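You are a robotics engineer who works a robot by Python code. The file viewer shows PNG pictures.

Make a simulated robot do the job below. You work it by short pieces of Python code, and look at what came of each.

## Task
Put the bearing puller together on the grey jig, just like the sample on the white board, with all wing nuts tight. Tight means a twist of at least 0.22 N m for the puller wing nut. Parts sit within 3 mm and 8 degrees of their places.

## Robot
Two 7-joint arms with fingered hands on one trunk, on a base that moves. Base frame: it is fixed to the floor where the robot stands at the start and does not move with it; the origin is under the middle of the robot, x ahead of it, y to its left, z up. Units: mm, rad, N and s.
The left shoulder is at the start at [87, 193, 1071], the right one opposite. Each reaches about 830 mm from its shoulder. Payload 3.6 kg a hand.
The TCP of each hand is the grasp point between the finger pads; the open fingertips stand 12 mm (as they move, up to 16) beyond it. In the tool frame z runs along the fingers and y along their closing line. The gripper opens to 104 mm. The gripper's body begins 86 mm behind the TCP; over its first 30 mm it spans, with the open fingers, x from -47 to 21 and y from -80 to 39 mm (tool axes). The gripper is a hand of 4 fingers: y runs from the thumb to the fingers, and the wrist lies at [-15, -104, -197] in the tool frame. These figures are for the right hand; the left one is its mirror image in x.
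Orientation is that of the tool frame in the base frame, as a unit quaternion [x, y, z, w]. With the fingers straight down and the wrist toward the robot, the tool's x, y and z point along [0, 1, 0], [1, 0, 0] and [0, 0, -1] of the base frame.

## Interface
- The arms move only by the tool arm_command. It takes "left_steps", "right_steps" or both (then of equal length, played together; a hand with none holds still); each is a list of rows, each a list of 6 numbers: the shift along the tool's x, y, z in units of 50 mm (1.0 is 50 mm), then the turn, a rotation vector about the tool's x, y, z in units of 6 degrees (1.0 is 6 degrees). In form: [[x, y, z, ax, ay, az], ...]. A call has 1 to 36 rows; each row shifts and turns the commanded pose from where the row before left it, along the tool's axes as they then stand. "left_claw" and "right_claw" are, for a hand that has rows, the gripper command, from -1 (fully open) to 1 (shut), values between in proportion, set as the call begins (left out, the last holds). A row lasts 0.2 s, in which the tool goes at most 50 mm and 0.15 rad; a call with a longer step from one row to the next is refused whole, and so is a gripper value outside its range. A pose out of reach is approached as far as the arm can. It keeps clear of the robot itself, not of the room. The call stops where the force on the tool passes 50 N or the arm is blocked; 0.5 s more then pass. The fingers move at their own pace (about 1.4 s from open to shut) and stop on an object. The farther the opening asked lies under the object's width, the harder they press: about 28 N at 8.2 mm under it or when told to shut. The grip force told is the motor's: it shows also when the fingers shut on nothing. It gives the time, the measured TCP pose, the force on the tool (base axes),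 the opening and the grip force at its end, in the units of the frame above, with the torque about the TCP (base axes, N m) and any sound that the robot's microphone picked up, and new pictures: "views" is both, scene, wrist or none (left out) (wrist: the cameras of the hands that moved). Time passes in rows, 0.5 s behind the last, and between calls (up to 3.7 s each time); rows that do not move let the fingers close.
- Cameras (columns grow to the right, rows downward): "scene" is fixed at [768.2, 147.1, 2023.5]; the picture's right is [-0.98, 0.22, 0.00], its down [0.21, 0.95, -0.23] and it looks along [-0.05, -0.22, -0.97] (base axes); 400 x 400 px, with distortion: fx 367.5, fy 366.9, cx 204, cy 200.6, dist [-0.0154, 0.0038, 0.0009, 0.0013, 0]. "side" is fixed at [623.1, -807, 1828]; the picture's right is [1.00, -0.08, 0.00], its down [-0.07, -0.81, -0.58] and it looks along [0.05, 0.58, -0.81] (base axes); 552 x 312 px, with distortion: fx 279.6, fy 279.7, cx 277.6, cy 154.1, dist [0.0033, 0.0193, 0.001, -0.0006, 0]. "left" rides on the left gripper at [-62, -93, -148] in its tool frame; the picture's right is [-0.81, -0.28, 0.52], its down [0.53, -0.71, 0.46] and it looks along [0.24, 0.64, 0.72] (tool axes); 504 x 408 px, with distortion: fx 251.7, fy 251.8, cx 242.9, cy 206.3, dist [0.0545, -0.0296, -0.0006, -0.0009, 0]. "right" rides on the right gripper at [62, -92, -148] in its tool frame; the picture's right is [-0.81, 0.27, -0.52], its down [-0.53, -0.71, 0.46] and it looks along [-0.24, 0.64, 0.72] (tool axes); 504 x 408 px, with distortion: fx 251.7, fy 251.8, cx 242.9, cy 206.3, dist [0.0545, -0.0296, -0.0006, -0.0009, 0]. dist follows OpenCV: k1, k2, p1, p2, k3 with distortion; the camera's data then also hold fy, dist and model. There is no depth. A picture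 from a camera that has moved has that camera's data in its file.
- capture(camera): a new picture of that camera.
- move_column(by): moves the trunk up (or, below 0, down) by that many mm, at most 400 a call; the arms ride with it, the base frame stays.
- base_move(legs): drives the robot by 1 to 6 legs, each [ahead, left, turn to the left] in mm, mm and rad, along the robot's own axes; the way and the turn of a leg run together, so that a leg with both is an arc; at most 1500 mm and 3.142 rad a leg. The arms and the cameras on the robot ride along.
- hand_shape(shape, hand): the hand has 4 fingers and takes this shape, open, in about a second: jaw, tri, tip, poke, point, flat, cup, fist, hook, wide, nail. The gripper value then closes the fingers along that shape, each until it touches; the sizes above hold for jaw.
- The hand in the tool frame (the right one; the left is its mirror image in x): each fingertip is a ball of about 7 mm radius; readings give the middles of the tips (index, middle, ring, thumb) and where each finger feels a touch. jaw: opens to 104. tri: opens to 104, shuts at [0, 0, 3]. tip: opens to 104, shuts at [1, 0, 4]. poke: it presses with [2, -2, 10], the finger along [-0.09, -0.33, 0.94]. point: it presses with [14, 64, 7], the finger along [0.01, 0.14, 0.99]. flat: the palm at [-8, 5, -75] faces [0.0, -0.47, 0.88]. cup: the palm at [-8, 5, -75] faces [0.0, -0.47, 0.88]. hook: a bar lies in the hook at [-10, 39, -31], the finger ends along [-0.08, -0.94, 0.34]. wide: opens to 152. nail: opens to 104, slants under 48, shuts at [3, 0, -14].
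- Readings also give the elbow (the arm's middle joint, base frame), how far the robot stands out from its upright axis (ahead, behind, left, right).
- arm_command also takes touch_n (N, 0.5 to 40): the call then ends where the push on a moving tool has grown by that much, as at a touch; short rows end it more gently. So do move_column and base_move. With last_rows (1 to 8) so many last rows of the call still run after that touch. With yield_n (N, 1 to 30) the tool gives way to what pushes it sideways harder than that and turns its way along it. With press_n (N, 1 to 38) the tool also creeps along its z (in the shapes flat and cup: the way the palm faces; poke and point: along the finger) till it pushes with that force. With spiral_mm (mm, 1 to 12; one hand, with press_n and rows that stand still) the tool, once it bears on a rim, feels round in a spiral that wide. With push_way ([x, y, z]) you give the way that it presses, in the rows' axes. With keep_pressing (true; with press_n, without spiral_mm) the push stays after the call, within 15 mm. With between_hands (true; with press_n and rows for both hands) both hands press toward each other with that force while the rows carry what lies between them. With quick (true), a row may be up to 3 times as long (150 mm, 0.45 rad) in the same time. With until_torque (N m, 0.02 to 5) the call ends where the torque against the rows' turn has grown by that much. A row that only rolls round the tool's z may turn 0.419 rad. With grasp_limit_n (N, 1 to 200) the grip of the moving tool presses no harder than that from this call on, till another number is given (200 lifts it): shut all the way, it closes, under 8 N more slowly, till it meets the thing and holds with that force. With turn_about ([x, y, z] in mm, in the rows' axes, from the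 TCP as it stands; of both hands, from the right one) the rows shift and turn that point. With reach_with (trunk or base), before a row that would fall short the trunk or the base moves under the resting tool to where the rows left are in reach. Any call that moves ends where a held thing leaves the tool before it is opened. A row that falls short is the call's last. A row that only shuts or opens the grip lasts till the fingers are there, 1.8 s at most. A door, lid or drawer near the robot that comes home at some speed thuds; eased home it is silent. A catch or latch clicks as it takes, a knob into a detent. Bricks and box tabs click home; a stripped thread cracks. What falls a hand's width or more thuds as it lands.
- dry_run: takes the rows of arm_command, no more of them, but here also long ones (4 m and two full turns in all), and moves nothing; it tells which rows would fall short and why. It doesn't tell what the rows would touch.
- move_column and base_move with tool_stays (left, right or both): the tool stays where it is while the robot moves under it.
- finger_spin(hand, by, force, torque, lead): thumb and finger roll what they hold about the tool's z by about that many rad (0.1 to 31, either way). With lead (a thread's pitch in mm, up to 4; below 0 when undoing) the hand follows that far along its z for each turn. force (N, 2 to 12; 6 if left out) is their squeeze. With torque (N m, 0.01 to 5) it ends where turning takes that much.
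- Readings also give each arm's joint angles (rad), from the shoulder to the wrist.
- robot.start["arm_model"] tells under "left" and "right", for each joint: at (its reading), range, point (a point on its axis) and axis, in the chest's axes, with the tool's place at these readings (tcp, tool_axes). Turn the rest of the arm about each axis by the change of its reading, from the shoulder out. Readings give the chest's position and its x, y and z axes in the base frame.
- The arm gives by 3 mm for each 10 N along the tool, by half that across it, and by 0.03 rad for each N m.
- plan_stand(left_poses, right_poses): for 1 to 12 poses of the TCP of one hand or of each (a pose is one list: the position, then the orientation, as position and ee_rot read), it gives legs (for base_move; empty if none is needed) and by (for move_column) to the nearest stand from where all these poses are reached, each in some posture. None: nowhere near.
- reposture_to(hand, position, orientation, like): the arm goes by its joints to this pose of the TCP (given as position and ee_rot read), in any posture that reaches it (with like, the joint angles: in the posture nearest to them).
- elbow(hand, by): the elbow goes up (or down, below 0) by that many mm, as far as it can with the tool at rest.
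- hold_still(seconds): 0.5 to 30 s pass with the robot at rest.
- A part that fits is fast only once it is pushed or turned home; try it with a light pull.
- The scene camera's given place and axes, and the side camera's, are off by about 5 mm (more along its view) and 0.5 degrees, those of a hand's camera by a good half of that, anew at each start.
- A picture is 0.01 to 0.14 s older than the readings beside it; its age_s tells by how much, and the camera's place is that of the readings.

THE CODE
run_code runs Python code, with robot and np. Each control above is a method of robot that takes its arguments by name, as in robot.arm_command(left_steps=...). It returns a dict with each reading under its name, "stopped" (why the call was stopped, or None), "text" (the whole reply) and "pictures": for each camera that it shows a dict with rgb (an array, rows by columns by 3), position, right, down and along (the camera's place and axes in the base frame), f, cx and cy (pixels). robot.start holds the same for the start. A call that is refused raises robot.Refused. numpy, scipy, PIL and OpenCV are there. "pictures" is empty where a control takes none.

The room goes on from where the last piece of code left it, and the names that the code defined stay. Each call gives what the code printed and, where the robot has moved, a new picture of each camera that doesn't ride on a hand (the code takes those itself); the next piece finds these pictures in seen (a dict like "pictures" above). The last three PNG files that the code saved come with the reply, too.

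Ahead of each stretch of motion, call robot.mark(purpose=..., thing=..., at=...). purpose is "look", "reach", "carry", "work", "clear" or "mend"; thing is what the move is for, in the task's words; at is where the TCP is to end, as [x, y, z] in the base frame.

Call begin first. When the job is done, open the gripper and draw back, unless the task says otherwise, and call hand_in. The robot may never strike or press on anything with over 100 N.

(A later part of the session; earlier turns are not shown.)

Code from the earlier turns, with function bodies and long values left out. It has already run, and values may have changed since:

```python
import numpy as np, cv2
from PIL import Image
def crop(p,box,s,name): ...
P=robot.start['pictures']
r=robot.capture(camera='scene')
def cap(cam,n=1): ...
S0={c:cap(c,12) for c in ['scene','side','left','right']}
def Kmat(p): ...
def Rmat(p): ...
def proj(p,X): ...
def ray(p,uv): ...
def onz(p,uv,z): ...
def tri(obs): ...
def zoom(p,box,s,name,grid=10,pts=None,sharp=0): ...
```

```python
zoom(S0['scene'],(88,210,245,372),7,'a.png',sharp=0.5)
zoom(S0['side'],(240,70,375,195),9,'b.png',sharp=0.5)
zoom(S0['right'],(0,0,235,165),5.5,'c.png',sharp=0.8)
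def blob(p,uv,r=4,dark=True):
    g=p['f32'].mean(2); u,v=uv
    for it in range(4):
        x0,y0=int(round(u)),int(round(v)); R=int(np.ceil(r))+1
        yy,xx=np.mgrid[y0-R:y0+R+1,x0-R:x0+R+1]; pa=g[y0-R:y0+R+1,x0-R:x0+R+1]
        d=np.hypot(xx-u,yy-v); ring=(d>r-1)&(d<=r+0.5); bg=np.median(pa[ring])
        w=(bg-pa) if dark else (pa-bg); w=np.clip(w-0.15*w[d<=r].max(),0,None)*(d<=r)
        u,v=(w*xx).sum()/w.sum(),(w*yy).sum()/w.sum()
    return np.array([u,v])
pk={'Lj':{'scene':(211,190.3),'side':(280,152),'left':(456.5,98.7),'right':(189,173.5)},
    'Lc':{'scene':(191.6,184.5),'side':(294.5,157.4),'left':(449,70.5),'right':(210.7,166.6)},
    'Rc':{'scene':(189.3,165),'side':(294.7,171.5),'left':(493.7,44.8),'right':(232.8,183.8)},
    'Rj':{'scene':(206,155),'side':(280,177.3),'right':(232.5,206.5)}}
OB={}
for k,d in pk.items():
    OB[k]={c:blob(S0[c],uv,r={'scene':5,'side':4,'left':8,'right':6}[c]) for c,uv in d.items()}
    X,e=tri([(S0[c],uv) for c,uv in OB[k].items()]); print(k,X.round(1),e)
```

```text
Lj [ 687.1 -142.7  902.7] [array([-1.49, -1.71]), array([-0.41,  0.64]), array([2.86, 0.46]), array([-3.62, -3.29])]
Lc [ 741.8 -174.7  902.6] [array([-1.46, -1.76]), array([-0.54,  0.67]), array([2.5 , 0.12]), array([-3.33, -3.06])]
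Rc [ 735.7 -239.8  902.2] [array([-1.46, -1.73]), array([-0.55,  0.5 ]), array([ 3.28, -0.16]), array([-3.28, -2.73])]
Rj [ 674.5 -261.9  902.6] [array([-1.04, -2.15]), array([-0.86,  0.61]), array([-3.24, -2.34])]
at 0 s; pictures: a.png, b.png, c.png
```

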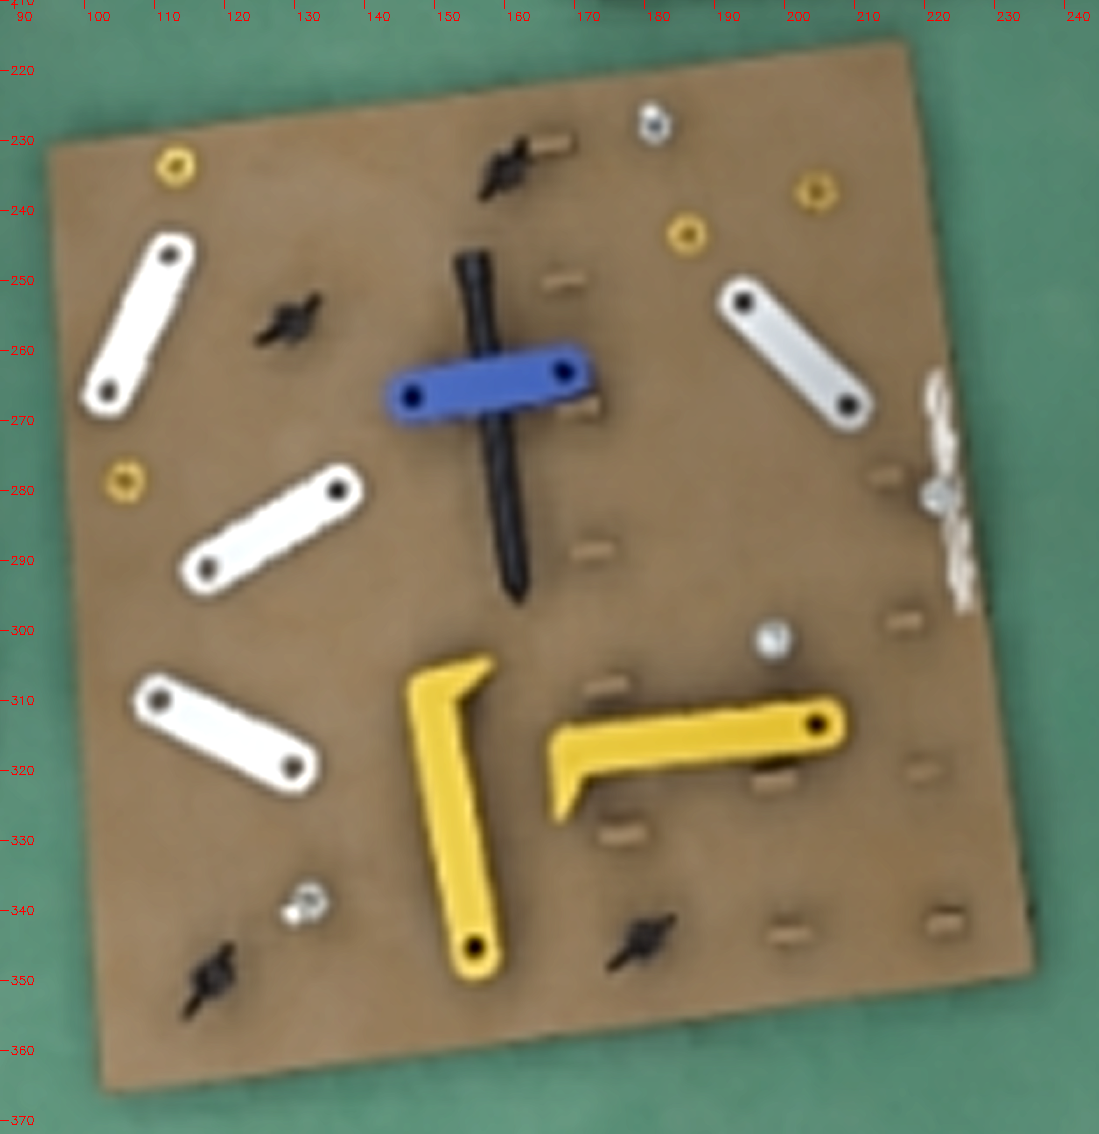

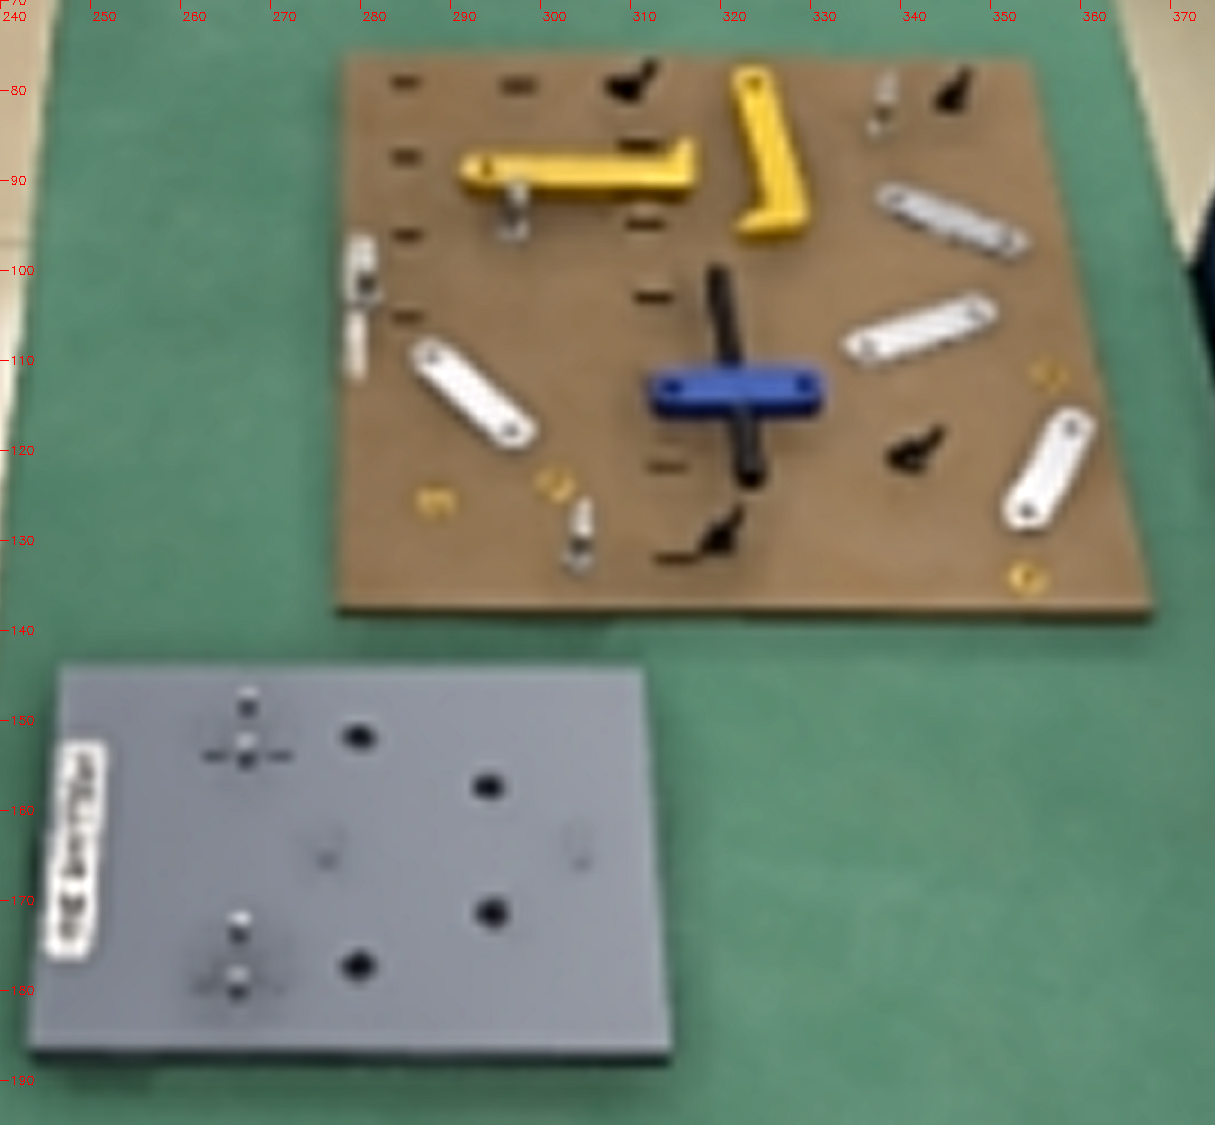

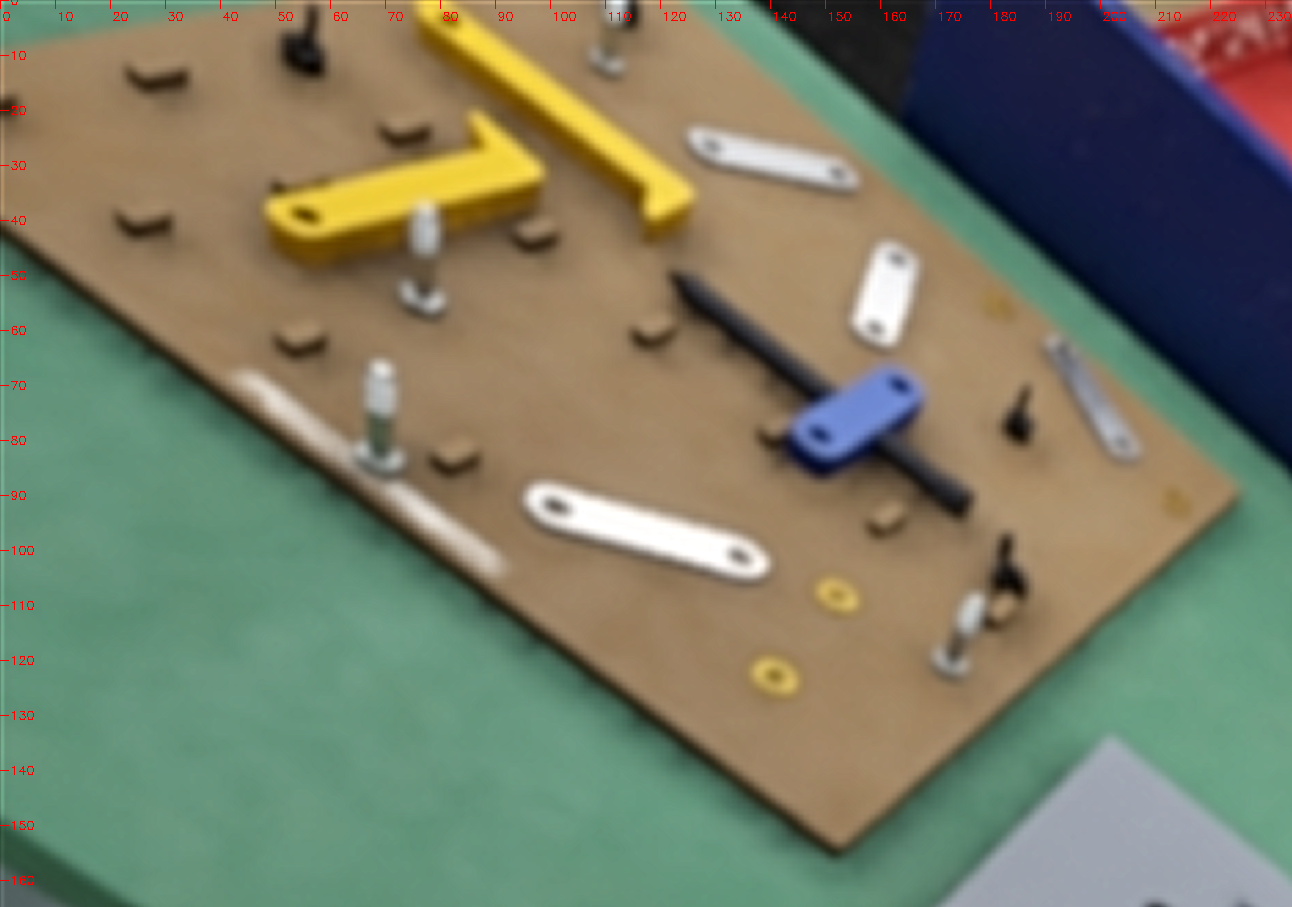

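```python
from scipy.optimize import least_squares
from scipy.spatial.transform import Rotation as Rot
feat={
 'S1a':{'scene':(194.2,253.1),'side':(296.8,117.7),'left':(318.8,139.8),'right':(134.5,101)},
 'S1b':{'scene':(209.1,267.8),'side':(287.9,109.6),'left':(302.2,166.6),'right':(101,92)},
 'S2a':{'scene':(136.2,280),'side':(336.4,108.5),'left':(267.8,107.6),'right':(159.2,59.6)},
 'S2b':{'scene':(117.6,291.1),'side':(348.4,104.7),'left':(253.4,102),'right':(163.1,46.8)},
 'S3a':{'scene':(112.2,246.3),'side':(354,126.7),'left':(300.3,67.1),'right':(204,80.5)},
 'S3b':{'scene':(103.4,265.8),'side':(359,117.4),'left':(276,76.3)},
 'S4a':{'scene':(110.8,309.9),'side':(352,96.7),'left':(236,107.8),'right':(152.3,31.6)},
 'S4b':{'scene':(129.8,319.4),'side':(339.4,92.1),'left':(228.8,126.6),'right':(129.2,26.6)},
 'Xa':{'scene':(168.5,263),'side':(314.6,113),'left':(293.6,119.3),'right':(149,78.7)},
 'Xb':{'scene':(146.9,266.7),'side':(329.4,112.6),'left':(283.4,104),'right':(163.5,69.8)},
 'J1':{'scene':(204.6,313.3),'side':(294,88.5),'left':(240.3,185.9),'right':(55.5,39)},
 'J2':{'scene':(155.7,345.3),'side':(323.7,79),'left':(205.9,157)},
 'W1':{'scene':(204.5,237.3),'side':(288.3,125.5),'left':(350.6,139.9),'right':(140.8,122.8)},
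 'W2':{'scene':(186.2,243.4),'side':(301.5,123.7),'left':(330.6,125.1),'right':(152.2,108.1)},
 'W3':{'scene':(113.1,233.6),'side':(354,134),'left':(315.8,58.5),'right':(214,91.5)},
 'W4':{'scene':(105.9,278.7),'side':(356.5,111.3),'left':(264.2,86.7),'right':(181.5,55.4)},
 'T1':{'scene':(217.4,215.7),'side':(277.2,137),'left':(403.7,137.8),'right':(152.2,153.8)},
 'T2':{'scene':(94.6,231.2),'side':(368,138.3),'left':(313.8,45.8),'right':(225,89)},
 'T3':{'scene':(102.6,366),'side':(354,76.8),'left':(192.5,133)},
 'T4':{'scene':(235.8,348.7),'side':(278,76)},
 'G1':{'scene':(171.8,207.2),'side':(311.3,144),'left':(383.4,76.2),'right':(202,133.2)},
 'G2':{'scene':(256,197),'side':(246.6,143.8),'right':(131.8,204.2)},
 'G3':{'scene':(246.7,139),'side':(243,186.4),'right':(221.7,266)},
 'G4':{'scene':(165.7,148.5),'side':(314.6,186.5)},
}
for k in feat:
    if k[0] in 'SXJ':
        for c in feat[k]:
            if c in('scene',): 
                b=blob(S0[c],feat[k][c],r=2.6)
                if np.linalg.norm(b-feat[k][c])<0.7: feat[k][c]=b
feat.update(OB)
VIEWS={c+'0':dict(cam=c,p=S0[c]) for c in S0}
OBS=[(c+'0',k,np.array(uv,float),0.5 if k[0] in 'TG' else 0.25) for k,d in feat.items() for c,uv in d.items()]
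CAL={c:np.zeros(6) for c in S0}
def corr(p,d):
    R=Rmat(p); q=dict(p); q['position']=np.array(p['position'])+R.T@d[:3]
    R2=Rot.from_rotvec(d[3:6]).as_matrix().T@R; q['right'],q['down'],q['along']=R2; return q
def pj(q,X):
    R=np.array([q['right'],q['down'],q['along']]); Xc=(np.atleast_2d(X)-q['position'])@R.T
    x=Xc[:,0]/Xc[:,2];y=Xc[:,1]/Xc[:,2]; k1,k2,p1,p2,k3=q['dist']; r2=x*x+y*y; f=1+k1*r2+k2*r2*r2+k3*r2**3
    return np.c_[q['f']*(x*f+2*p1*x*y+p2*(r2+2*x*x))+q['cx'],q['fy']*(y*f+p1*(r2+2*y*y)+2*p2*x*y)+q['cy']]
names=list(feat); cams=list(S0)
X0=np.array([tri([(S0[c],np.array(uv)) for c,uv in feat[k].items()])[0] for k in names])
def res(x):
    D=x[:24].reshape(4,6); X=x[24:].reshape(-1,3); r=[]
    Q={c:corr(S0[c],D[i]) for i,c in enumerate(cams)}
    for v,k,uv,s in OBS: r+=list((pj(Q[v[:-1]],X[names.index(k)])[0]-uv)/s)
    for i,c in enumerate(cams):
        f=1 if c in('scene','side') else .55
        r+=list(D[i,:3]/(np.array([3,3,6])*f))+list(D[i,3:]/(0.006*f))
    return np.array(r)
sol=least_squares(res,np.r_[np.zeros(24),X0.ravel()],loss='soft_l1',x_scale='jac')
D=sol.x[:24].reshape(4,6); PT={k:sol.x[24:].reshape(-1,3)[i] for i,k in enumerate(names)}
for i,c in enumerate(cams): CAL[c]=D[i]; print(c,D[i,:3].round(1),np.degrees(D[i,3:]).round(2))
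for k in names: print(k,PT[k].round(1))
print(np.sqrt(np.mean(res(sol.x)**2)))
for a,b in [('S1a','S1b'),('S2a','S2b'),('S3a','S3b'),('S4a','S4b'),('Xa','Xb'),('Lc','Rc'),('Lj','Lc'),('Rj','Rc'),('Lj','Rj'),('G1','G2'),('G2','G3')]: print(a,b,np.linalg.norm(PT[a]-PT[b]).round(2))
```

```text
scene [-1.4 -1.1 -1.4] [ 0.41 -0.37  0.09]
side [-0.3  1.   0.3] [-0.38  0.1   0.02]
left [ 0.5  0.5 -3.8] [-0.04  0.34 -0.08]
right [-0.5 -1.2  0.8] [ 0.26 -0.25  0.12]
S1a [782.9  34.2 897.5]
S1b [748.2  87.7 897.1]
S2a [970.6  75.  897.8]
S2b [1030.8   95.7  897.8]
S3a [1024.5  -40.6  898.3]
S3b [1060.6   13.   897.5]
S4a [1059.2  143.7  898.5]
S4b [1008.8  182.9  897.3]
Xa [864.4  47.6 908.2]
Xb [930.3  44.  907.8]
J1 [790.3 213.1 907. ]
J2 [945.8 268.3 908.5]
W1 [740.7  -6.3 894.8]
W2 [800.3   0.  895. ]
W3 [1015.9  -79.3  895.3]
W4 [1059.5   51.3  895.9]
T1 [686.3 -64.3 891.8]
T2 [1072.  -100.8  891.9]
T3 [1108.5  292.9  892.5]
T4 [723.8 329.  893.4]
G1 [ 821.7 -120.8  901.8]
G2 [555.5 -95.8 899.9]
G3 [ 537.3 -293.8  899.7]
G4 [ 803.2 -318.2  900.7]
Lj [ 690.  -148.3  899.8]
Lc [ 745.  -180.5  899.9]
Rc [ 738.9 -245.9  899.8]
Rj [ 678.8 -267.4  899.4]
0.47757123302740767
S1a S1b 63.71
S2a S2b 63.67
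S3a S3b 64.63
S4a S4b 63.91
Xa Xb 66.02
Lc Rc 65.66
Lj Lc 63.71
Rj Rc 63.83
Lj Rj 119.64
G1 G2 267.37
G2 G3 198.8
at 0 s; pictures: none, as the robot has not moved
```

```python
def Q(p,cam): return corr(p,CAL[cam])
sc=Q(S0['scene'],'scene'); sd=Q(S0['side'],'side'); lf=Q(S0['left'],'left'); rt=Q(S0['right'],'right')
print('edge',onz(sc,[(234,4),(300,388),(68,23),(83,395)],888).round(0))
print('feet',onz(sc,[(315,215),(326,251)],30).round(0), onz(sd,[(192,203),(190,231)],30).round(0))
print('knee',tri([(sc,np.array([335,198])),(sd,np.array([178,182]))]),tri([(sc,np.array([348,245])),(sd,np.array([180,167]))]))
print('sample',onz(sc,[(148,62.5),(223,47),(237,97),(159,114.5)],900).round(0))
for a,b in [((188.8,59.3),(284.5,268.7)),((207.2,62.5),(265,261.5)),((211.6,79),(263.5,240.3)),((196.5,89.8),(280.6,230.2))]: print('samplebolt',tri([(sc,np.array(a)),(sd,np.array(b))]))
B={'B1':[(181.4,227.8),(353.2,106.6),(173,120.5)],'B2':[(222,280.8),(287.3,190.2),(69,83.3)],'B3':[(198.5,301.2),(255,175),(77,54.5)],'B4':[(132,338.7),(212.4,138.7),(110.3,11.8)]}
for k,v in B.items(): print(k,tri([(c,np.array(u)) for c,u in zip([sc,lf,rt],v)]))
B={'B1':[(349.5,91.8),(176.8,109),(304.6,126)],'B2':[(280,179.8),(69.2,66.8),(280,96.5)],'B3':[(247,165.6),(77.3,37.7),(297.3,90)]}
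for k,v in B.items(): print(k,'top',tri([(c,np.array(u)) for c,u in zip([lf,rt,sd],v)]))
print('nuts',onz(sc,[(160.3,234.3),(129.6,256),(118,349.5),(179.7,344.2)],900).round(1))
def ori(yaw):  # yaw in degrees of the tool's y axis, fingers down
    a=np.radians(yaw); y=np.array([np.cos(a),np.sin(a),0]); z=np.array([0,0,-1.]); return np.c_[np.cross(y,z),y,z]
def quat(R): return list(Rot.from_matrix(R).as_quat())
def pose(p,yaw): return list(map(float,p))+quat(ori(yaw))
print(robot.plan_stand(left_poses=[pose((1060,51,900),0),pose((1040,285,900),0),pose((680,-267,905),0),pose((700,120,905),0)])['text'])
print(robot.plan_stand(left_poses=[pose((1060,51,900),0),pose((1040,285,900),0),pose((680,-267,905),-60),pose((840,210,905),90),pose((640,-145,905),-95)])['text'])
```

```text
edge [[ 449. -825.  888.]
 [ 571.  471.  888.]
 [1057. -882.  888.]
 [1177.  357.  888.]]
feet [[  98. -111.   30.]
 [  97.   92.   30.]] [[ 102.   86.   30.]
 [ 107. -115.   30.]]
knee (array([194.64431191, -84.77126881, 613.48473363]), [array([ 0.69, -0.15]), array([0.56, 0.09])]) (array([143.26992272, 100.04820641, 468.7279417 ]), [array([ 0.73, -0.13]), array([0.53, 0.09])])
sample [[ 801. -646.  900.]
 [ 532. -648.  900.]
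 [ 531. -448.  900.]
 [ 801. -443.  900.]]
samplebolt (array([ 662.5250477 , -605.51613766,  930.54491289]), [array([ 0.04, -0.  ]), array([0.05, 0.  ])])
samplebolt (array([ 604.59213685, -579.49854404,  930.67809845]), [array([ 0., -0.]), array([0., 0.])])
samplebolt (array([ 603.92836687, -514.21614532,  932.01945002]), [array([ 0.07, -0.01]), array([0.08, 0.01])])
samplebolt (array([ 661.61243061, -485.94651003,  932.35888055]), [array([ 0.05, -0.  ]), array([0.05, 0.  ])])
B1 (array([805.24312491, -50.73595193, 896.59061451]), [array([-0.02,  0.08]), array([ 0.21, -0.09]), array([-0.04, -0.04])])
B2 (array([719.13676448, 133.39558189, 896.58778981]), [array([-0.06,  0.08]), array([0.44, 0.21]), array([ 0.  , -0.39])])
B3 (array([800.75635686, 175.76228663, 897.53009821]), [array([-0.11,  0.03]), array([0.45, 0.23]), array([-0.13, -0.51])])
B4 (array([1012.07382148,  237.63281224,  896.31010546]), [array([0.  , 0.18]), array([0.42, 0.01]), array([-0.08, -0.36])])
B1 top (array([802.51379989, -49.10263242, 934.32549939]), [array([-0.14,  0.22]), array([ 0.17, -0.28]), array([-0.1 ,  0.13])])
B2 top (array([715.71155452, 132.23786009, 937.18057163]), [array([ 0.19, -0.05]), array([-0.48, -0.74]), array([0.01, 0.21])])
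B3 top (array([800.8410585 , 175.90149521, 932.94932236]), [array([0.04, 0.07]), array([0.29, 0.52]), array([ 0.03, -0.22])])
nuts [[ 8.7270e+02 -4.4700e+01  9.0000e+02]
 [ 9.7690e+02  3.0000e-01  9.0000e+02]
 [ 1.0559e+03  2.5720e+02  9.0000e+02]
 [ 8.7910e+02  2.8120e+02  9.0000e+02]]
legs: [[225.0, 225.0, 0.0], [0.0, 0.0, -1.047]]
by: -200.0
legs: [[225.0, 150.0, 0.0], [0.0, 0.0, -1.047]]
by: 0.0
at 0 s; pictures: scene, side
```

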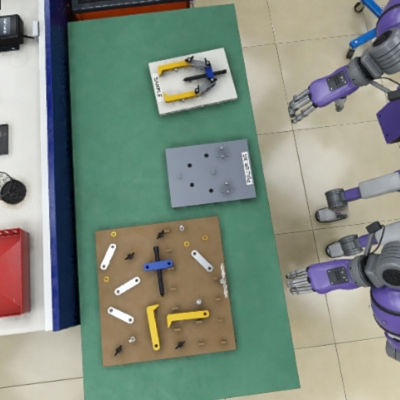

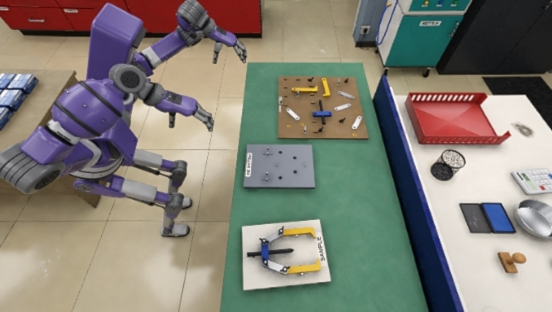

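```python
zoom(S0['side'],(0,0,260,270),4.5,'a.png',grid=20)
zoom(S0['scene'],(270,0,400,400),3.5,'b.png',grid=20)
AM=robot.start['arm_model']
def rodr(a,t):
    K=np.array([[0,-a[2],a[1]],[a[2],0,-a[0]],[-a[1],a[0],0]]); return np.eye(3)+np.sin(t)*K+(1-np.cos(t))*K@K
MM={h:dict(at=np.array(AM[h]['at']),rng=np.array(AM[h]['range']),pt=np.array(AM[h]['point']),ax=np.array(AM[h]['axis'])/np.linalg.norm(AM[h]['axis'],axis=1,keepdims=True),tcp=np.array(AM[h]['tcp']),R=np.array(AM[h]['tool_axes']).T) for h in AM}
def fk(h,q):
    m=MM[h]; R=np.eye(3); t=np.zeros(3); axs=[];pts=[]
    for i in range(7):
        axs.append(R@m['ax'][i]); pts.append(R@m['pt'][i]+t)
        Ri=rodr(m['ax'][i],q[i]-m['at'][i]); t=t+R@(m['pt'][i]-Ri@m['pt'][i]); R=R@Ri
    return R@m['tcp']+t,R@m['R'],np.array(axs),np.array(pts)
def ik(h,p,R,q0,it=60,marg=0.03):
    m=MM[h]; q=np.array(q0,float); lo=m['rng'][:,0]+marg; hi=m['rng'][:,1]-marg; q=np.clip(q,lo,hi)
    for i in range(it):
        pp,RR,axs,pts=fk(h,q); e=np.r_[(p-pp)/300,Rot.from_matrix(R@RR.T).as_rotvec()]
        if np.linalg.norm(e)<1e-3: break
        J=np.r_[np.cross(axs,pp-pts).T/300,axs.T]; act=np.ones(7)
        for k in range(3):
            Ja=J*act; dq=Ja.T@np.linalg.solve(Ja@Ja.T+0.002*np.eye(6),e)
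            bad=((q<=lo+1e-6)&(dq<0))|((q>=hi-1e-6)&(dq>0))
            if not bad.any(): break
            act[bad]=0
        dq*=min(1,0.4/max(np.abs(dq).max(),1e-9)); q=np.clip(q+dq,lo,hi)
    return q,np.linalg.norm(e),pts
for h in MM:
    p_,R_,axs,pts=fk(h,MM[h]['at']); print(h,(pts-p_)@R_, axs[6]@R_)
    print(fk(h,np.zeros(7))[0].round(0),fk(h,np.zeros(7))[3].round(0),fk(h,np.zeros(7))[2].round(2))
```

```text
left [[ -42.5     -425.36546   48.15812]
 [  25.5     -425.36546   48.15812]
 [  86.5     -354.78398   40.44306]
 [ 212.2     -178.08216    1.42332]
 [ 158.1     -137.82606  -67.82998]
 [  15.      -104.4708  -197.3111 ]
 [  15.       -71.3665  -153.3584 ]] [ 0.         -0.6017728  -0.79867446]
[ -15.  178. -820.] [[  20.  125.    0.]
 [  20.  193.    0.]
 [  20.  193.  -94.]
 [  49.  193. -312.]
 [  20.  193. -404.]
 [  20.  193. -600.]
 [  20.  193. -655.]] [[ 0. -1.  0.]
 [ 1.  0.  0.]
 [ 0.  0.  1.]
 [-0. -1.  0.]
 [ 0.  0.  1.]
 [-0. -1.  0.]
 [ 0.  0.  1.]]
right [[  89.69752 -319.67356  105.45538]
 [  21.69752 -319.74156  105.45538]
 [ -48.99704 -323.16258   44.12716]
 [-201.40394 -309.74238 -114.32588]
 [-151.86935 -238.6228  -157.0177 ]
 [ -14.99426 -104.39922 -197.19078]
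 [ -15.02714  -71.25258 -153.31384]] [3.00003180e-06 6.01772179e-01 7.98609145e-01]
[ -15. -178. -820.] [[  20. -125.    0.]
 [  20. -193.    0.]
 [  20. -193.  -94.]
 [  49. -193. -312.]
 [  20. -193. -404.]
 [  20. -193. -600.]
 [  20. -193. -655.]] [[ 0. -1.  0.]
 [-1.  0.  0.]
 [ 0. -0. -1.]
 [-0. -1.  0.]
 [ 0. -0. -1.]
 [-0. -1.  0.]
 [-0. -0. -1.]]
at 0 s; pictures: a.png, b.png
```

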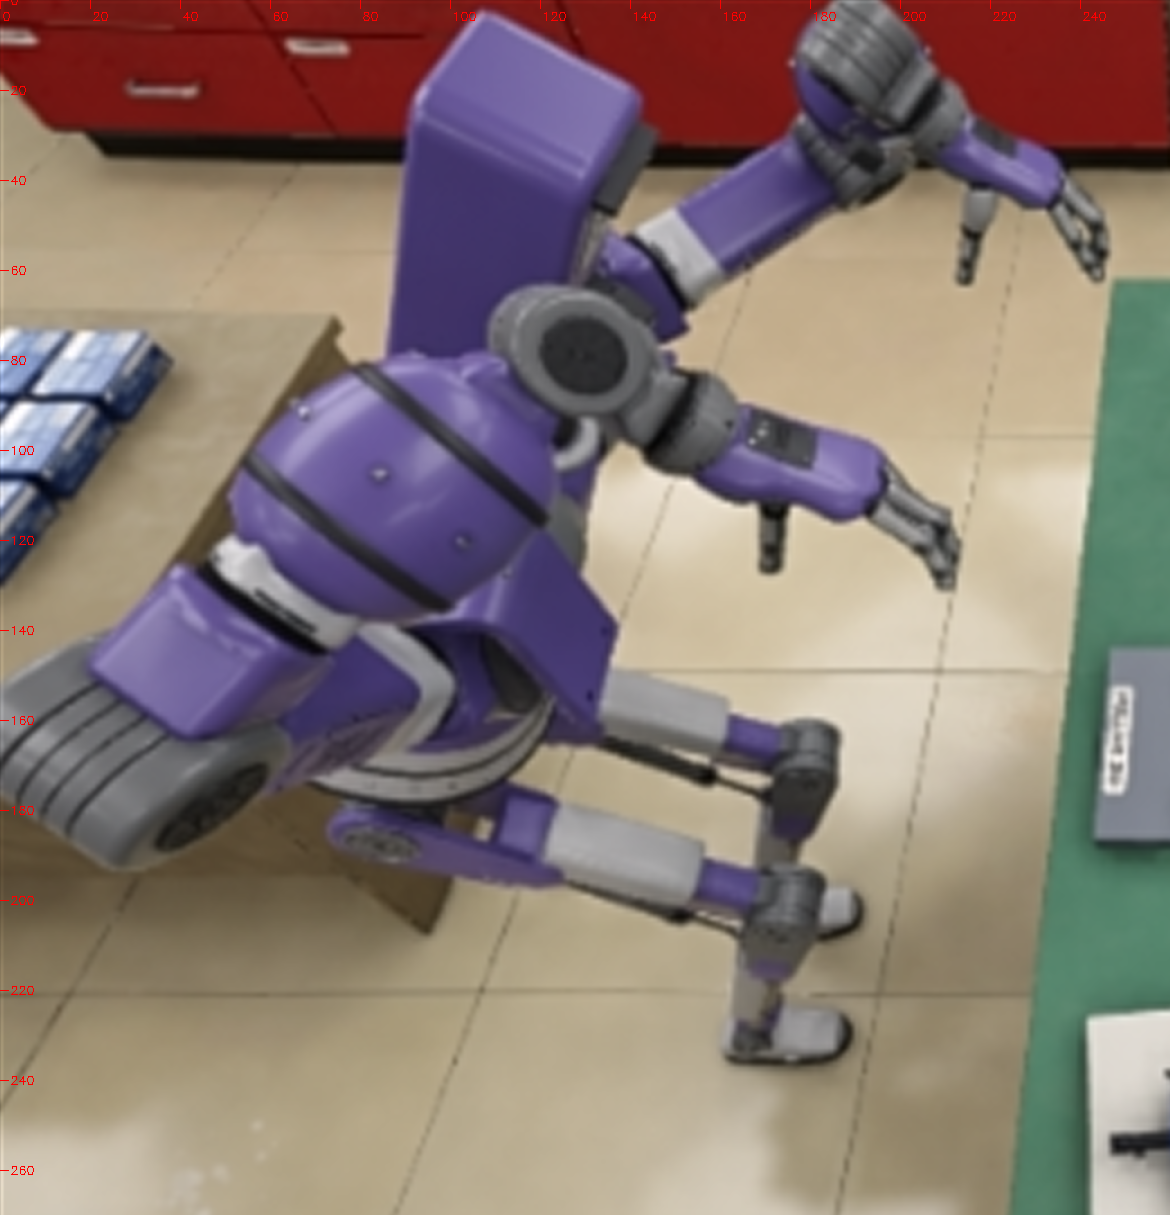

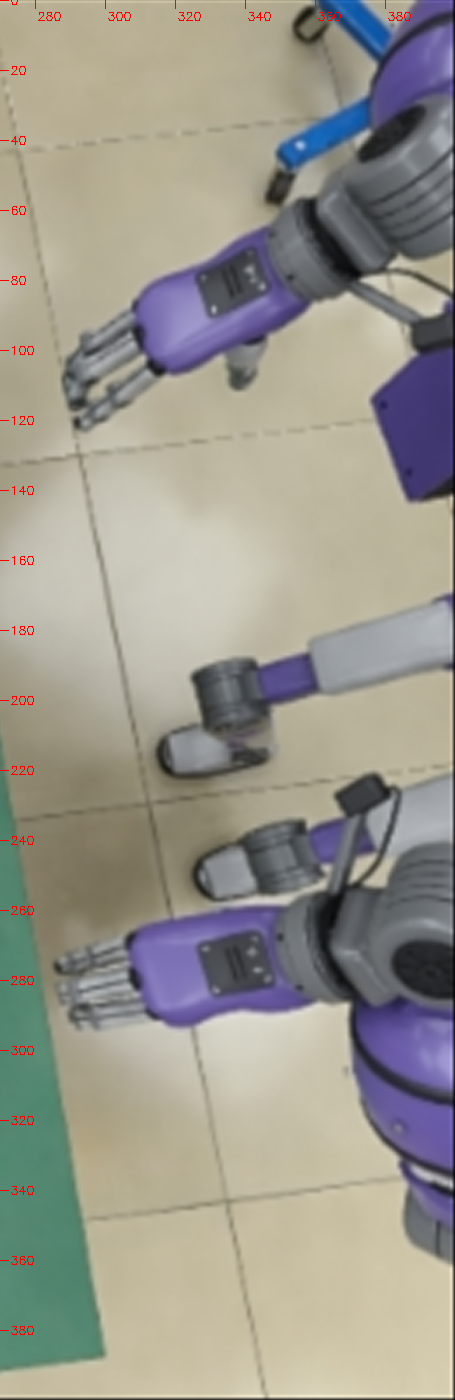

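```python
print('knees',tri([(sc,np.array([335,198])),(sd,np.array([175,201]))]),tri([(sc,np.array([349,244])),(sd,np.array([179,167]))]))
def chest(bx,by,hd,r):
    f=1-r/236; pit=np.radians(34.2*np.sqrt(max(f,0)) *0.5+34.2*f*0.5); Rz=Rot.from_euler('z',hd,degrees=True).as_matrix()
    return np.array([bx,by,1082+r])+Rz@np.array([69*f,0,0]),Rz@Rot.from_euler('y',pit).as_matrix()
tasks={'B4':((1012,238,915),0),'N3':((1056,257,900),15),'W4':((1060,51,897),0),'W3':((1016,-79,897),-20),'S4':((1034,163,897),52),'S2':((1000,85,897),-71),'S3':((1042,-14,897),-34),
 'S1':((765,61,897),33),'X':((880,47,902),-93),'J1':((835,207,902),82),'J2':((943,225,902),-3),'B2':((719,133,915),-20),
 'pSL':((717,-164,905),-120),'pSR':((709,-257,905),-70),'pX':((742,-200,910),-5),'pJL':((645,-144,910),-95),'pJR':((634,-263,910),-95),'nut':((679,-267,930),-60)}
def best(h,C,p,R,seeds):
    cp,cR=C; out=None
    for s in seeds:
        q,e,pts=ik(h,cR.T@(np.array(p,float)-cp),cR.T@R,s)
        if e<2e-3:
            el=cp+cR@pts[3]; m=np.min(np.r_[q-MM[h]['rng'][:,0],MM[h]['rng'][:,1]-q])
            if el[2]>980 and (out is None or m>out[0]): out=(m,q,el)
    return out
seedsL=[MM['left']['at'],np.array([1.5,0.9,-0.9,1.2,1.2,-1.0,0.9]),np.array([1.2,0.6,-0.6,1.0,0.5,-0.6,0.5])]
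for r,bx,by,hd in [(0,290,-60,-20),(100,330,-60,-20),(100,330,-40,-30),(160,350,-40,-25),(160,350,-80,-10)]:
    C=chest(bx,by,hd,r); print(r,bx,by,hd,'shoulder',(C[0]+C[1]@[20,192.6,0]).round(0))
    s=''
    for k,(p,y) in tasks.items():
        o=best('left',C,p,ori(y),seedsL); s+=f" {k}:{'X' if o is None else round(o[0],2)}"
    print(s)
```

```text
knees (array([ 136.09898595, -109.52806605,  462.11033153]), [array([ 0.02, -0.  ]), array([0.01, 0.  ])]) (array([139.63307271,  97.0864862 , 473.78024285]), [array([ 0.79, -0.14]), array([0.58, 0.1 ])])
0 290 -60 -20 shoulder [ 436.   92. 1071.]
 B4:0.77 N3:0.75 W4:0.69 W3:0.7 S4:0.26 S2:0.55 S3:0.79 S1:X X:0.5 J1:0.07 J2:0.78 B2:X pSL:0.53 pSR:0.42 pX:0.1 pJL:0.11 pJR:0.36 nut:0.36
100 330 -60 -20 shoulder [ 451.  101. 1174.]
 B4:1.05 N3:0.98 W4:0.88 W3:0.89 S4:0.42 S2:0.78 S3:1.02 S1:X X:0.75 J1:0.18 J2:0.72 B2:X pSL:0.56 pSR:0.44 pX:0.09 pJL:0.1 pJR:0.37 nut:0.35
100 330 -40 -30 shoulder [ 477.   98. 1174.]
 B4:0.92 N3:1.08 W4:0.88 W3:0.87 S4:0.44 S2:0.92 S3:1.05 S1:X X:0.78 J1:0.09 J2:0.62 B2:X pSL:0.46 pSR:0.36 pX:0.09 pJL:X pJR:0.3 nut:0.28
160 350 -40 -25 shoulder [ 469.  117. 1237.]
 B4:0.99 N3:1.15 W4:0.98 W3:0.99 S4:0.53 S2:0.99 S3:1.16 S1:0.09 X:0.88 J1:0.28 J2:0.7 B2:X pSL:0.6 pSR:0.51 pX:0.19 pJL:0.16 pJR:0.45 nut:0.42
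160 350 -80 -10 shoulder [ 424.  102. 1237.]
 B4:1.14 N3:0.89 W4:0.97 W3:0.85 S4:0.6 S2:0.71 S3:0.92 S1:0.18 X:0.75 J1:0.27 J2:0.91 B2:0.03 pSL:0.74 pSR:0.59 pX:0.27 pJL:0.26 pJR:0.52 nut:0.47
at 0 s; pictures: none, as the robot has not moved
```

```python
robot.mark(purpose='reach',thing='puller parts on the tray',at=[512,167,1258])
r=robot.move_column(by=140); print(r['text']); LAST=r
```

```text
t: 2.3
left_position: [512.6, 167.1, 1258.4]
left_ee_rot: [0.707, 0.707, -0.001, -0.002]
left_force: [-0.4, 0.1, 0.0]
left_ft_torque: [-0.01, 0.0, -0.02]
left_opening: 103.5
left_finger_force: 0.1
left_shape: jaw
left_fingertips: [[-5.6, 57.8, 2.2], [11.2, 58.8, 3.5], [28.8, 59.5, 0.5], [0.2, -59.0, 1.5]]
left_joint angles: [2.075, 0.654, -0.812, 1.77, 1.175, -2.007, 0.855]
left_elbow: [318.3, 365.4, 1248.7]
right_position: [407.5, -213.7, 1315.2]
right_ee_rot: [0.707, 0.707, -0.001, -0.001]
right_force: [-0.1, 0.2, 0.3]
right_ft_torque: [-0.01, 0.0, 0.01]
right_opening: 103.7
right_finger_force: 0.0
right_shape: jaw
right_fingertips: [[5.4, 58.2, 3.2], [-11.2, 58.9, 4.1], [-28.1, 58.5, 0.5], [-0.2, -59.5, 2.1]]
right_joint angles: [0.436, 2.349, 0.654, 1.934, 2.108, -1.25, 0.756]
right_elbow: [79.4, -402.9, 1440.9]
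trunk travel left (down, up): [-440.0, 96.0]
robot x, y, heading: [1.8, 0.9, -0.001]
stands out: [588.0, 260.0, 444.0, 481.0]
chest position: [42.2, 0.4, 1217.5]
chest axes: [[0.9105, 0.0, -0.4135], [0.0, 1.0, 0.0], [0.4135, 0.0, 0.9105]]
at 2 s; pictures: scene, side
```

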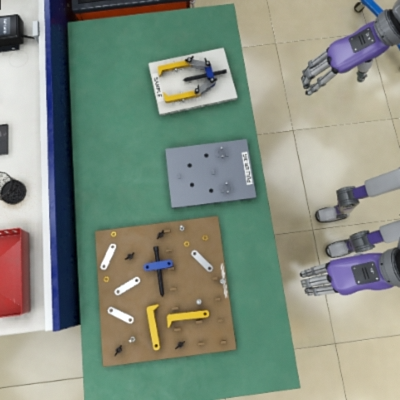

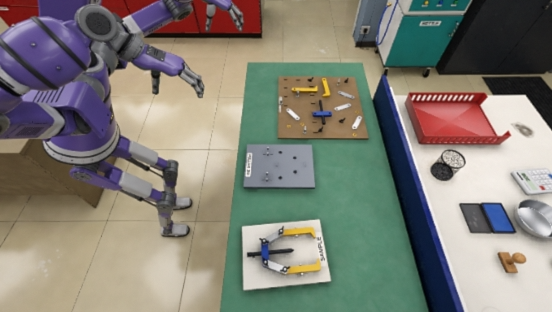

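```python
sc1=Q(seen['scene'],'scene'); sd1=Q(seen['side'],'side')
zoom(seen['side'],(40,90,230,250),5,'a.png',grid=10)
print('knees',tri([(sc1,np.array([346,196])),(sd1,np.array([167,198]))]),tri([(sc1,np.array([360,240])),(sd1,np.array([171,167]))]))
def chest(bx,by,hd):
    Rz=Rot.from_euler('z',hd,degrees=True).as_matrix()
    return np.array([bx,by,1217.5])+Rz@np.array([40.4,0,0]),Rz@Rot.from_euler('y',np.arcsin(.4135)).as_matrix()
def clear(bx,by,hd):
    Rz=Rot.from_euler('z',hd,degrees=True).as_matrix()[:2,:2]
    pts=np.array([[150,140],[150,-140],[120,180]])@Rz.T+[bx,by]
    return np.min(449+(pts[:,1]+825)*122/1296-pts[:,0])
alts={'B2':[-20,-60,-90],'S1':[33,-147]}
import time; t0=time.time()
for hd in [0,-10,-20]:
  for by in [-60,-130,-200]:
    bx=300+clear(300,by,hd)-40
    C=chest(bx,by,hd); s=''
    for k,(p,y) in tasks.items():
        os_=[best('left',C,p,ori(yy),seedsL[1:2]) for yy in alts.get(k,[y])]
        s+=f" {k}:"+'/'.join('X' if o is None else str(round(o[0],2)) for o in os_)
    print(round(bx),by,hd,'sh',(C[0]+C[1]@[20,192.6,0]).round(0),s)
print(time.time()-t0)
```

```text
knees (array([ 100.93669402, -102.94213241,  491.34974045]), [array([-0.38,  0.08]), array([-0.32, -0.05])]) (array([ 97.92736446,  91.47115594, 488.9193392 ]), [array([ 0.27, -0.05]), array([0.2 , 0.04])])
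318 -60 0 sh [ 376.  133. 1209.]  B4:0.98 N3:0.46 W4:0.5 W3:0.46 S4:0.5 S2:X S3:0.16 S1:0.05/0.15 X:0.64 J1:0.04 J2:1.01 B2:0.11/0.35/0.56 pSL:0.63 pSR:0.49 pX:0.24 pJL:0.44 pJR:0.47 nut:0.44
311 -130 0 sh [ 370.   63. 1209.]  B4:0.73 N3:X W4:0.44 W3:0.62 S4:0.37 S2:X S3:X S1:0.21/0.09 X:0.55 J1:0.07 J2:1.09 B2:0.21/0.48/0.7 pSL:0.61 pSR:0.62 pX:0.25 pJL:0.34 pJR:0.53 nut:0.48
305 -200 0 sh [ 363.   -7. 1209.]  B4:X N3:X W4:X W3:0.74 S4:X S2:X S3:X S1:0.32/0.07 X:0.46 J1:0.21 J2:1.0 B2:0.37/0.66/0.63 pSL:0.55 pSR:0.5 pX:0.32 pJL:0.31 pJR:0.4 nut:0.34
320 -60 -10 sh [ 411.  119. 1209.]  B4:1.05 N3:0.86 W4:0.91 W3:0.78 S4:0.55 S2:0.65 S3:0.84 S1:0.03/0.21 X:0.69 J1:0.04 J2:0.91 B2:X/0.24/0.45 pSL:0.71 pSR:0.64 pX:0.16 pJL:0.3 pJR:0.57 nut:0.53
313 -130 -10 sh [ 404.   49. 1209.]  B4:0.99 N3:0.55 W4:0.89 W3:0.93 S4:0.66 S2:X S3:0.81 S1:0.18/0.15 X:0.61 J1:0.1 J2:1.07 B2:0.13/0.39/0.59 pSL:0.66 pSR:0.47 pX:0.19 pJL:0.21 pJR:0.39 nut:0.34
306 -200 -10 sh [ 397.  -21. 1209.]  B4:0.62 N3:X W4:0.76 W3:1.06 S4:0.68 S2:X S3:0.68 S1:0.21/0.1 X:0.51 J1:0.27 J2:1.17 B2:0.3/0.55/0.57 pSL:0.62 pSR:0.36 pX:0.24 pJL:0.18 pJR:0.27 nut:0.2
300 -60 -20 sh [ 421.  101. 1209.]  B4:1.12 N3:0.91 W4:1.0 W3:1.0 S4:0.55 S2:0.74 S3:0.95 S1:0.1/0.28 X:0.74 J1:0.04 J2:0.89 B2:X/0.24/0.44 pSL:0.71 pSR:0.56 pX:0.15 pJL:0.23 pJR:0.49 nut:0.44
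293 -130 -20 sh [ 414.   31. 1209.]  B4:1.01 N3:0.6 W4:0.97 W3:1.04 S4:0.67 S2:0.4 S3:0.9 S1:0.14/0.23 X:0.67 J1:0.22 J2:1.07 B2:0.13/0.4/0.42 pSL:0.62 pSR:0.4 pX:0.19 pJL:0.16 pJR:0.32 nut:0.26
287 -200 -20 sh [ 408.  -39. 1209.]  B4:0.62 N3:X W4:0.83 W3:1.09 S4:0.75 S2:X S3:0.76 S1:0.18/0.19 X:0.56 J1:0.4 J2:1.11 B2:0.32/0.4/0.27 pSL:0.59 pSR:0.3 pX:0.17 pJL:0.14 pJR:0.2 nut:0.13
2.197059392929077
at 2 s; pictures: a.png
```

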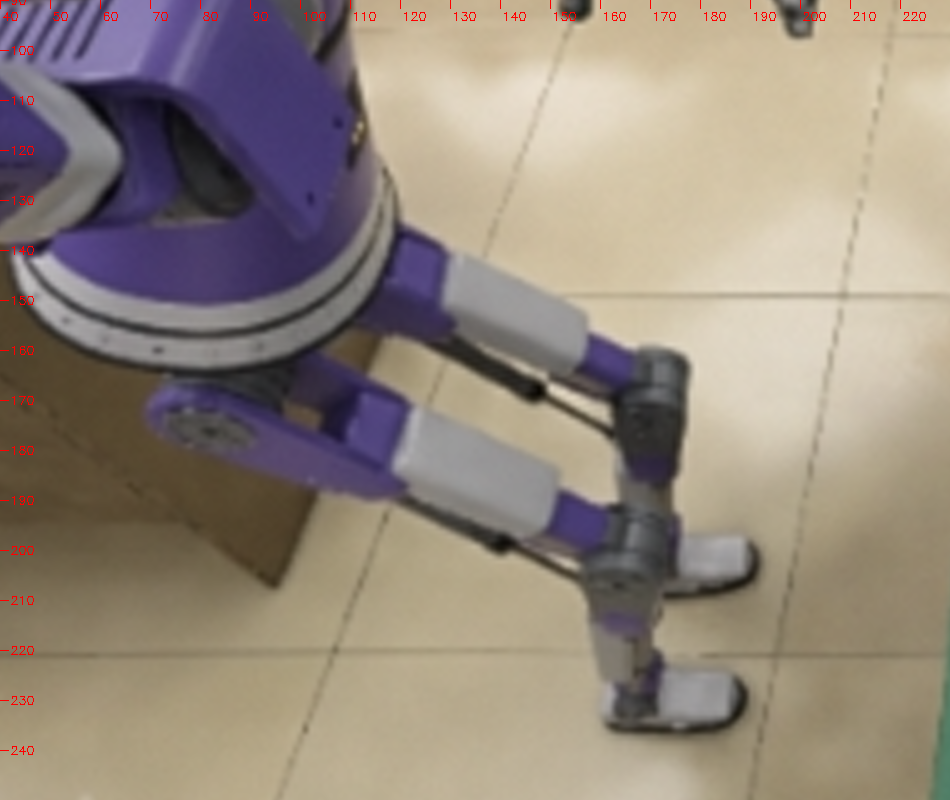

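```python
th=np.radians(-9); V=np.array([[np.sin(th)/th,-(1-np.cos(th))/th],[(1-np.cos(th))/th,np.sin(th)/th]])
al=np.linalg.solve(V,[318,-96]); print(al)
robot.mark(purpose='reach',thing='puller parts and jig',at=[852,-10,1258])
r=robot.base_move(legs=[[float(al[0]),float(al[1]),float(th)]]); print(r['text']); LAST=r
L1=cap('left',6); R1=cap('right',6)
zoom(L1,(0,0,504,408),2.4,'a.png',grid=50); zoom(R1,(0,0,504,408),2.4,'b.png',grid=50)
```

```text
[324.88569203 -70.82686509]
t: 8.9
left_position: [794.9, 18.0, 1259.3]
left_ee_rot: [0.754, 0.657, 0.0, -0.001]
left_force: [0.1, -0.4, -0.7]
left_ft_torque: [0.01, 0.02, -0.03]
left_opening: 103.5
left_finger_force: 0.0
left_shape: jaw
left_fingertips: [[-5.6, 57.8, 2.2], [11.2, 58.8, 3.5], [28.8, 59.5, 0.5], [0.2, -59.0, 1.5]]
left_joint angles: [2.077, 0.653, -0.812, 1.766, 1.175, -2.005, 0.855]
left_elbow: [632.7, 237.2, 1250.4]
right_position: [638.1, -347.3, 1315.0]
right_ee_rot: [0.754, 0.657, 0.001, 0.0]
right_force: [-0.6, 0.0, 1.1]
right_ft_torque: [-0.01, 0.06, -0.02]
right_opening: 103.4
right_finger_force: 0.0
right_shape: jaw
right_fingertips: [[5.4, 58.2, 3.2], [-11.2, 58.9, 4.1], [-28.1, 58.5, 0.5], [-0.2, -59.5, 2.1]]
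right_joint angles: [0.438, 2.349, 0.654, 1.932, 2.108, -1.251, 0.756]
right_elbow: [289.0, -487.7, 1442.2]
trunk travel left (down, up): [-440.0, 96.0]
robot x, y, heading: [266.7, -79.0, -0.14]
stands out: [588.0, 260.0, 444.0, 481.0]
chest position: [306.7, -85.0, 1217.8]
chest axes: [[0.902, -0.1247, -0.4133], [0.137, 0.9906, 0.0], [0.4094, -0.0566, 0.9106]]
stops so far: 1
stopped in leg 1: the robot was blocked (the scanner: something stands in the base's way); the commanded pose is now the measured one
at 9 s; pictures: scene, side, a.png, b.png
```

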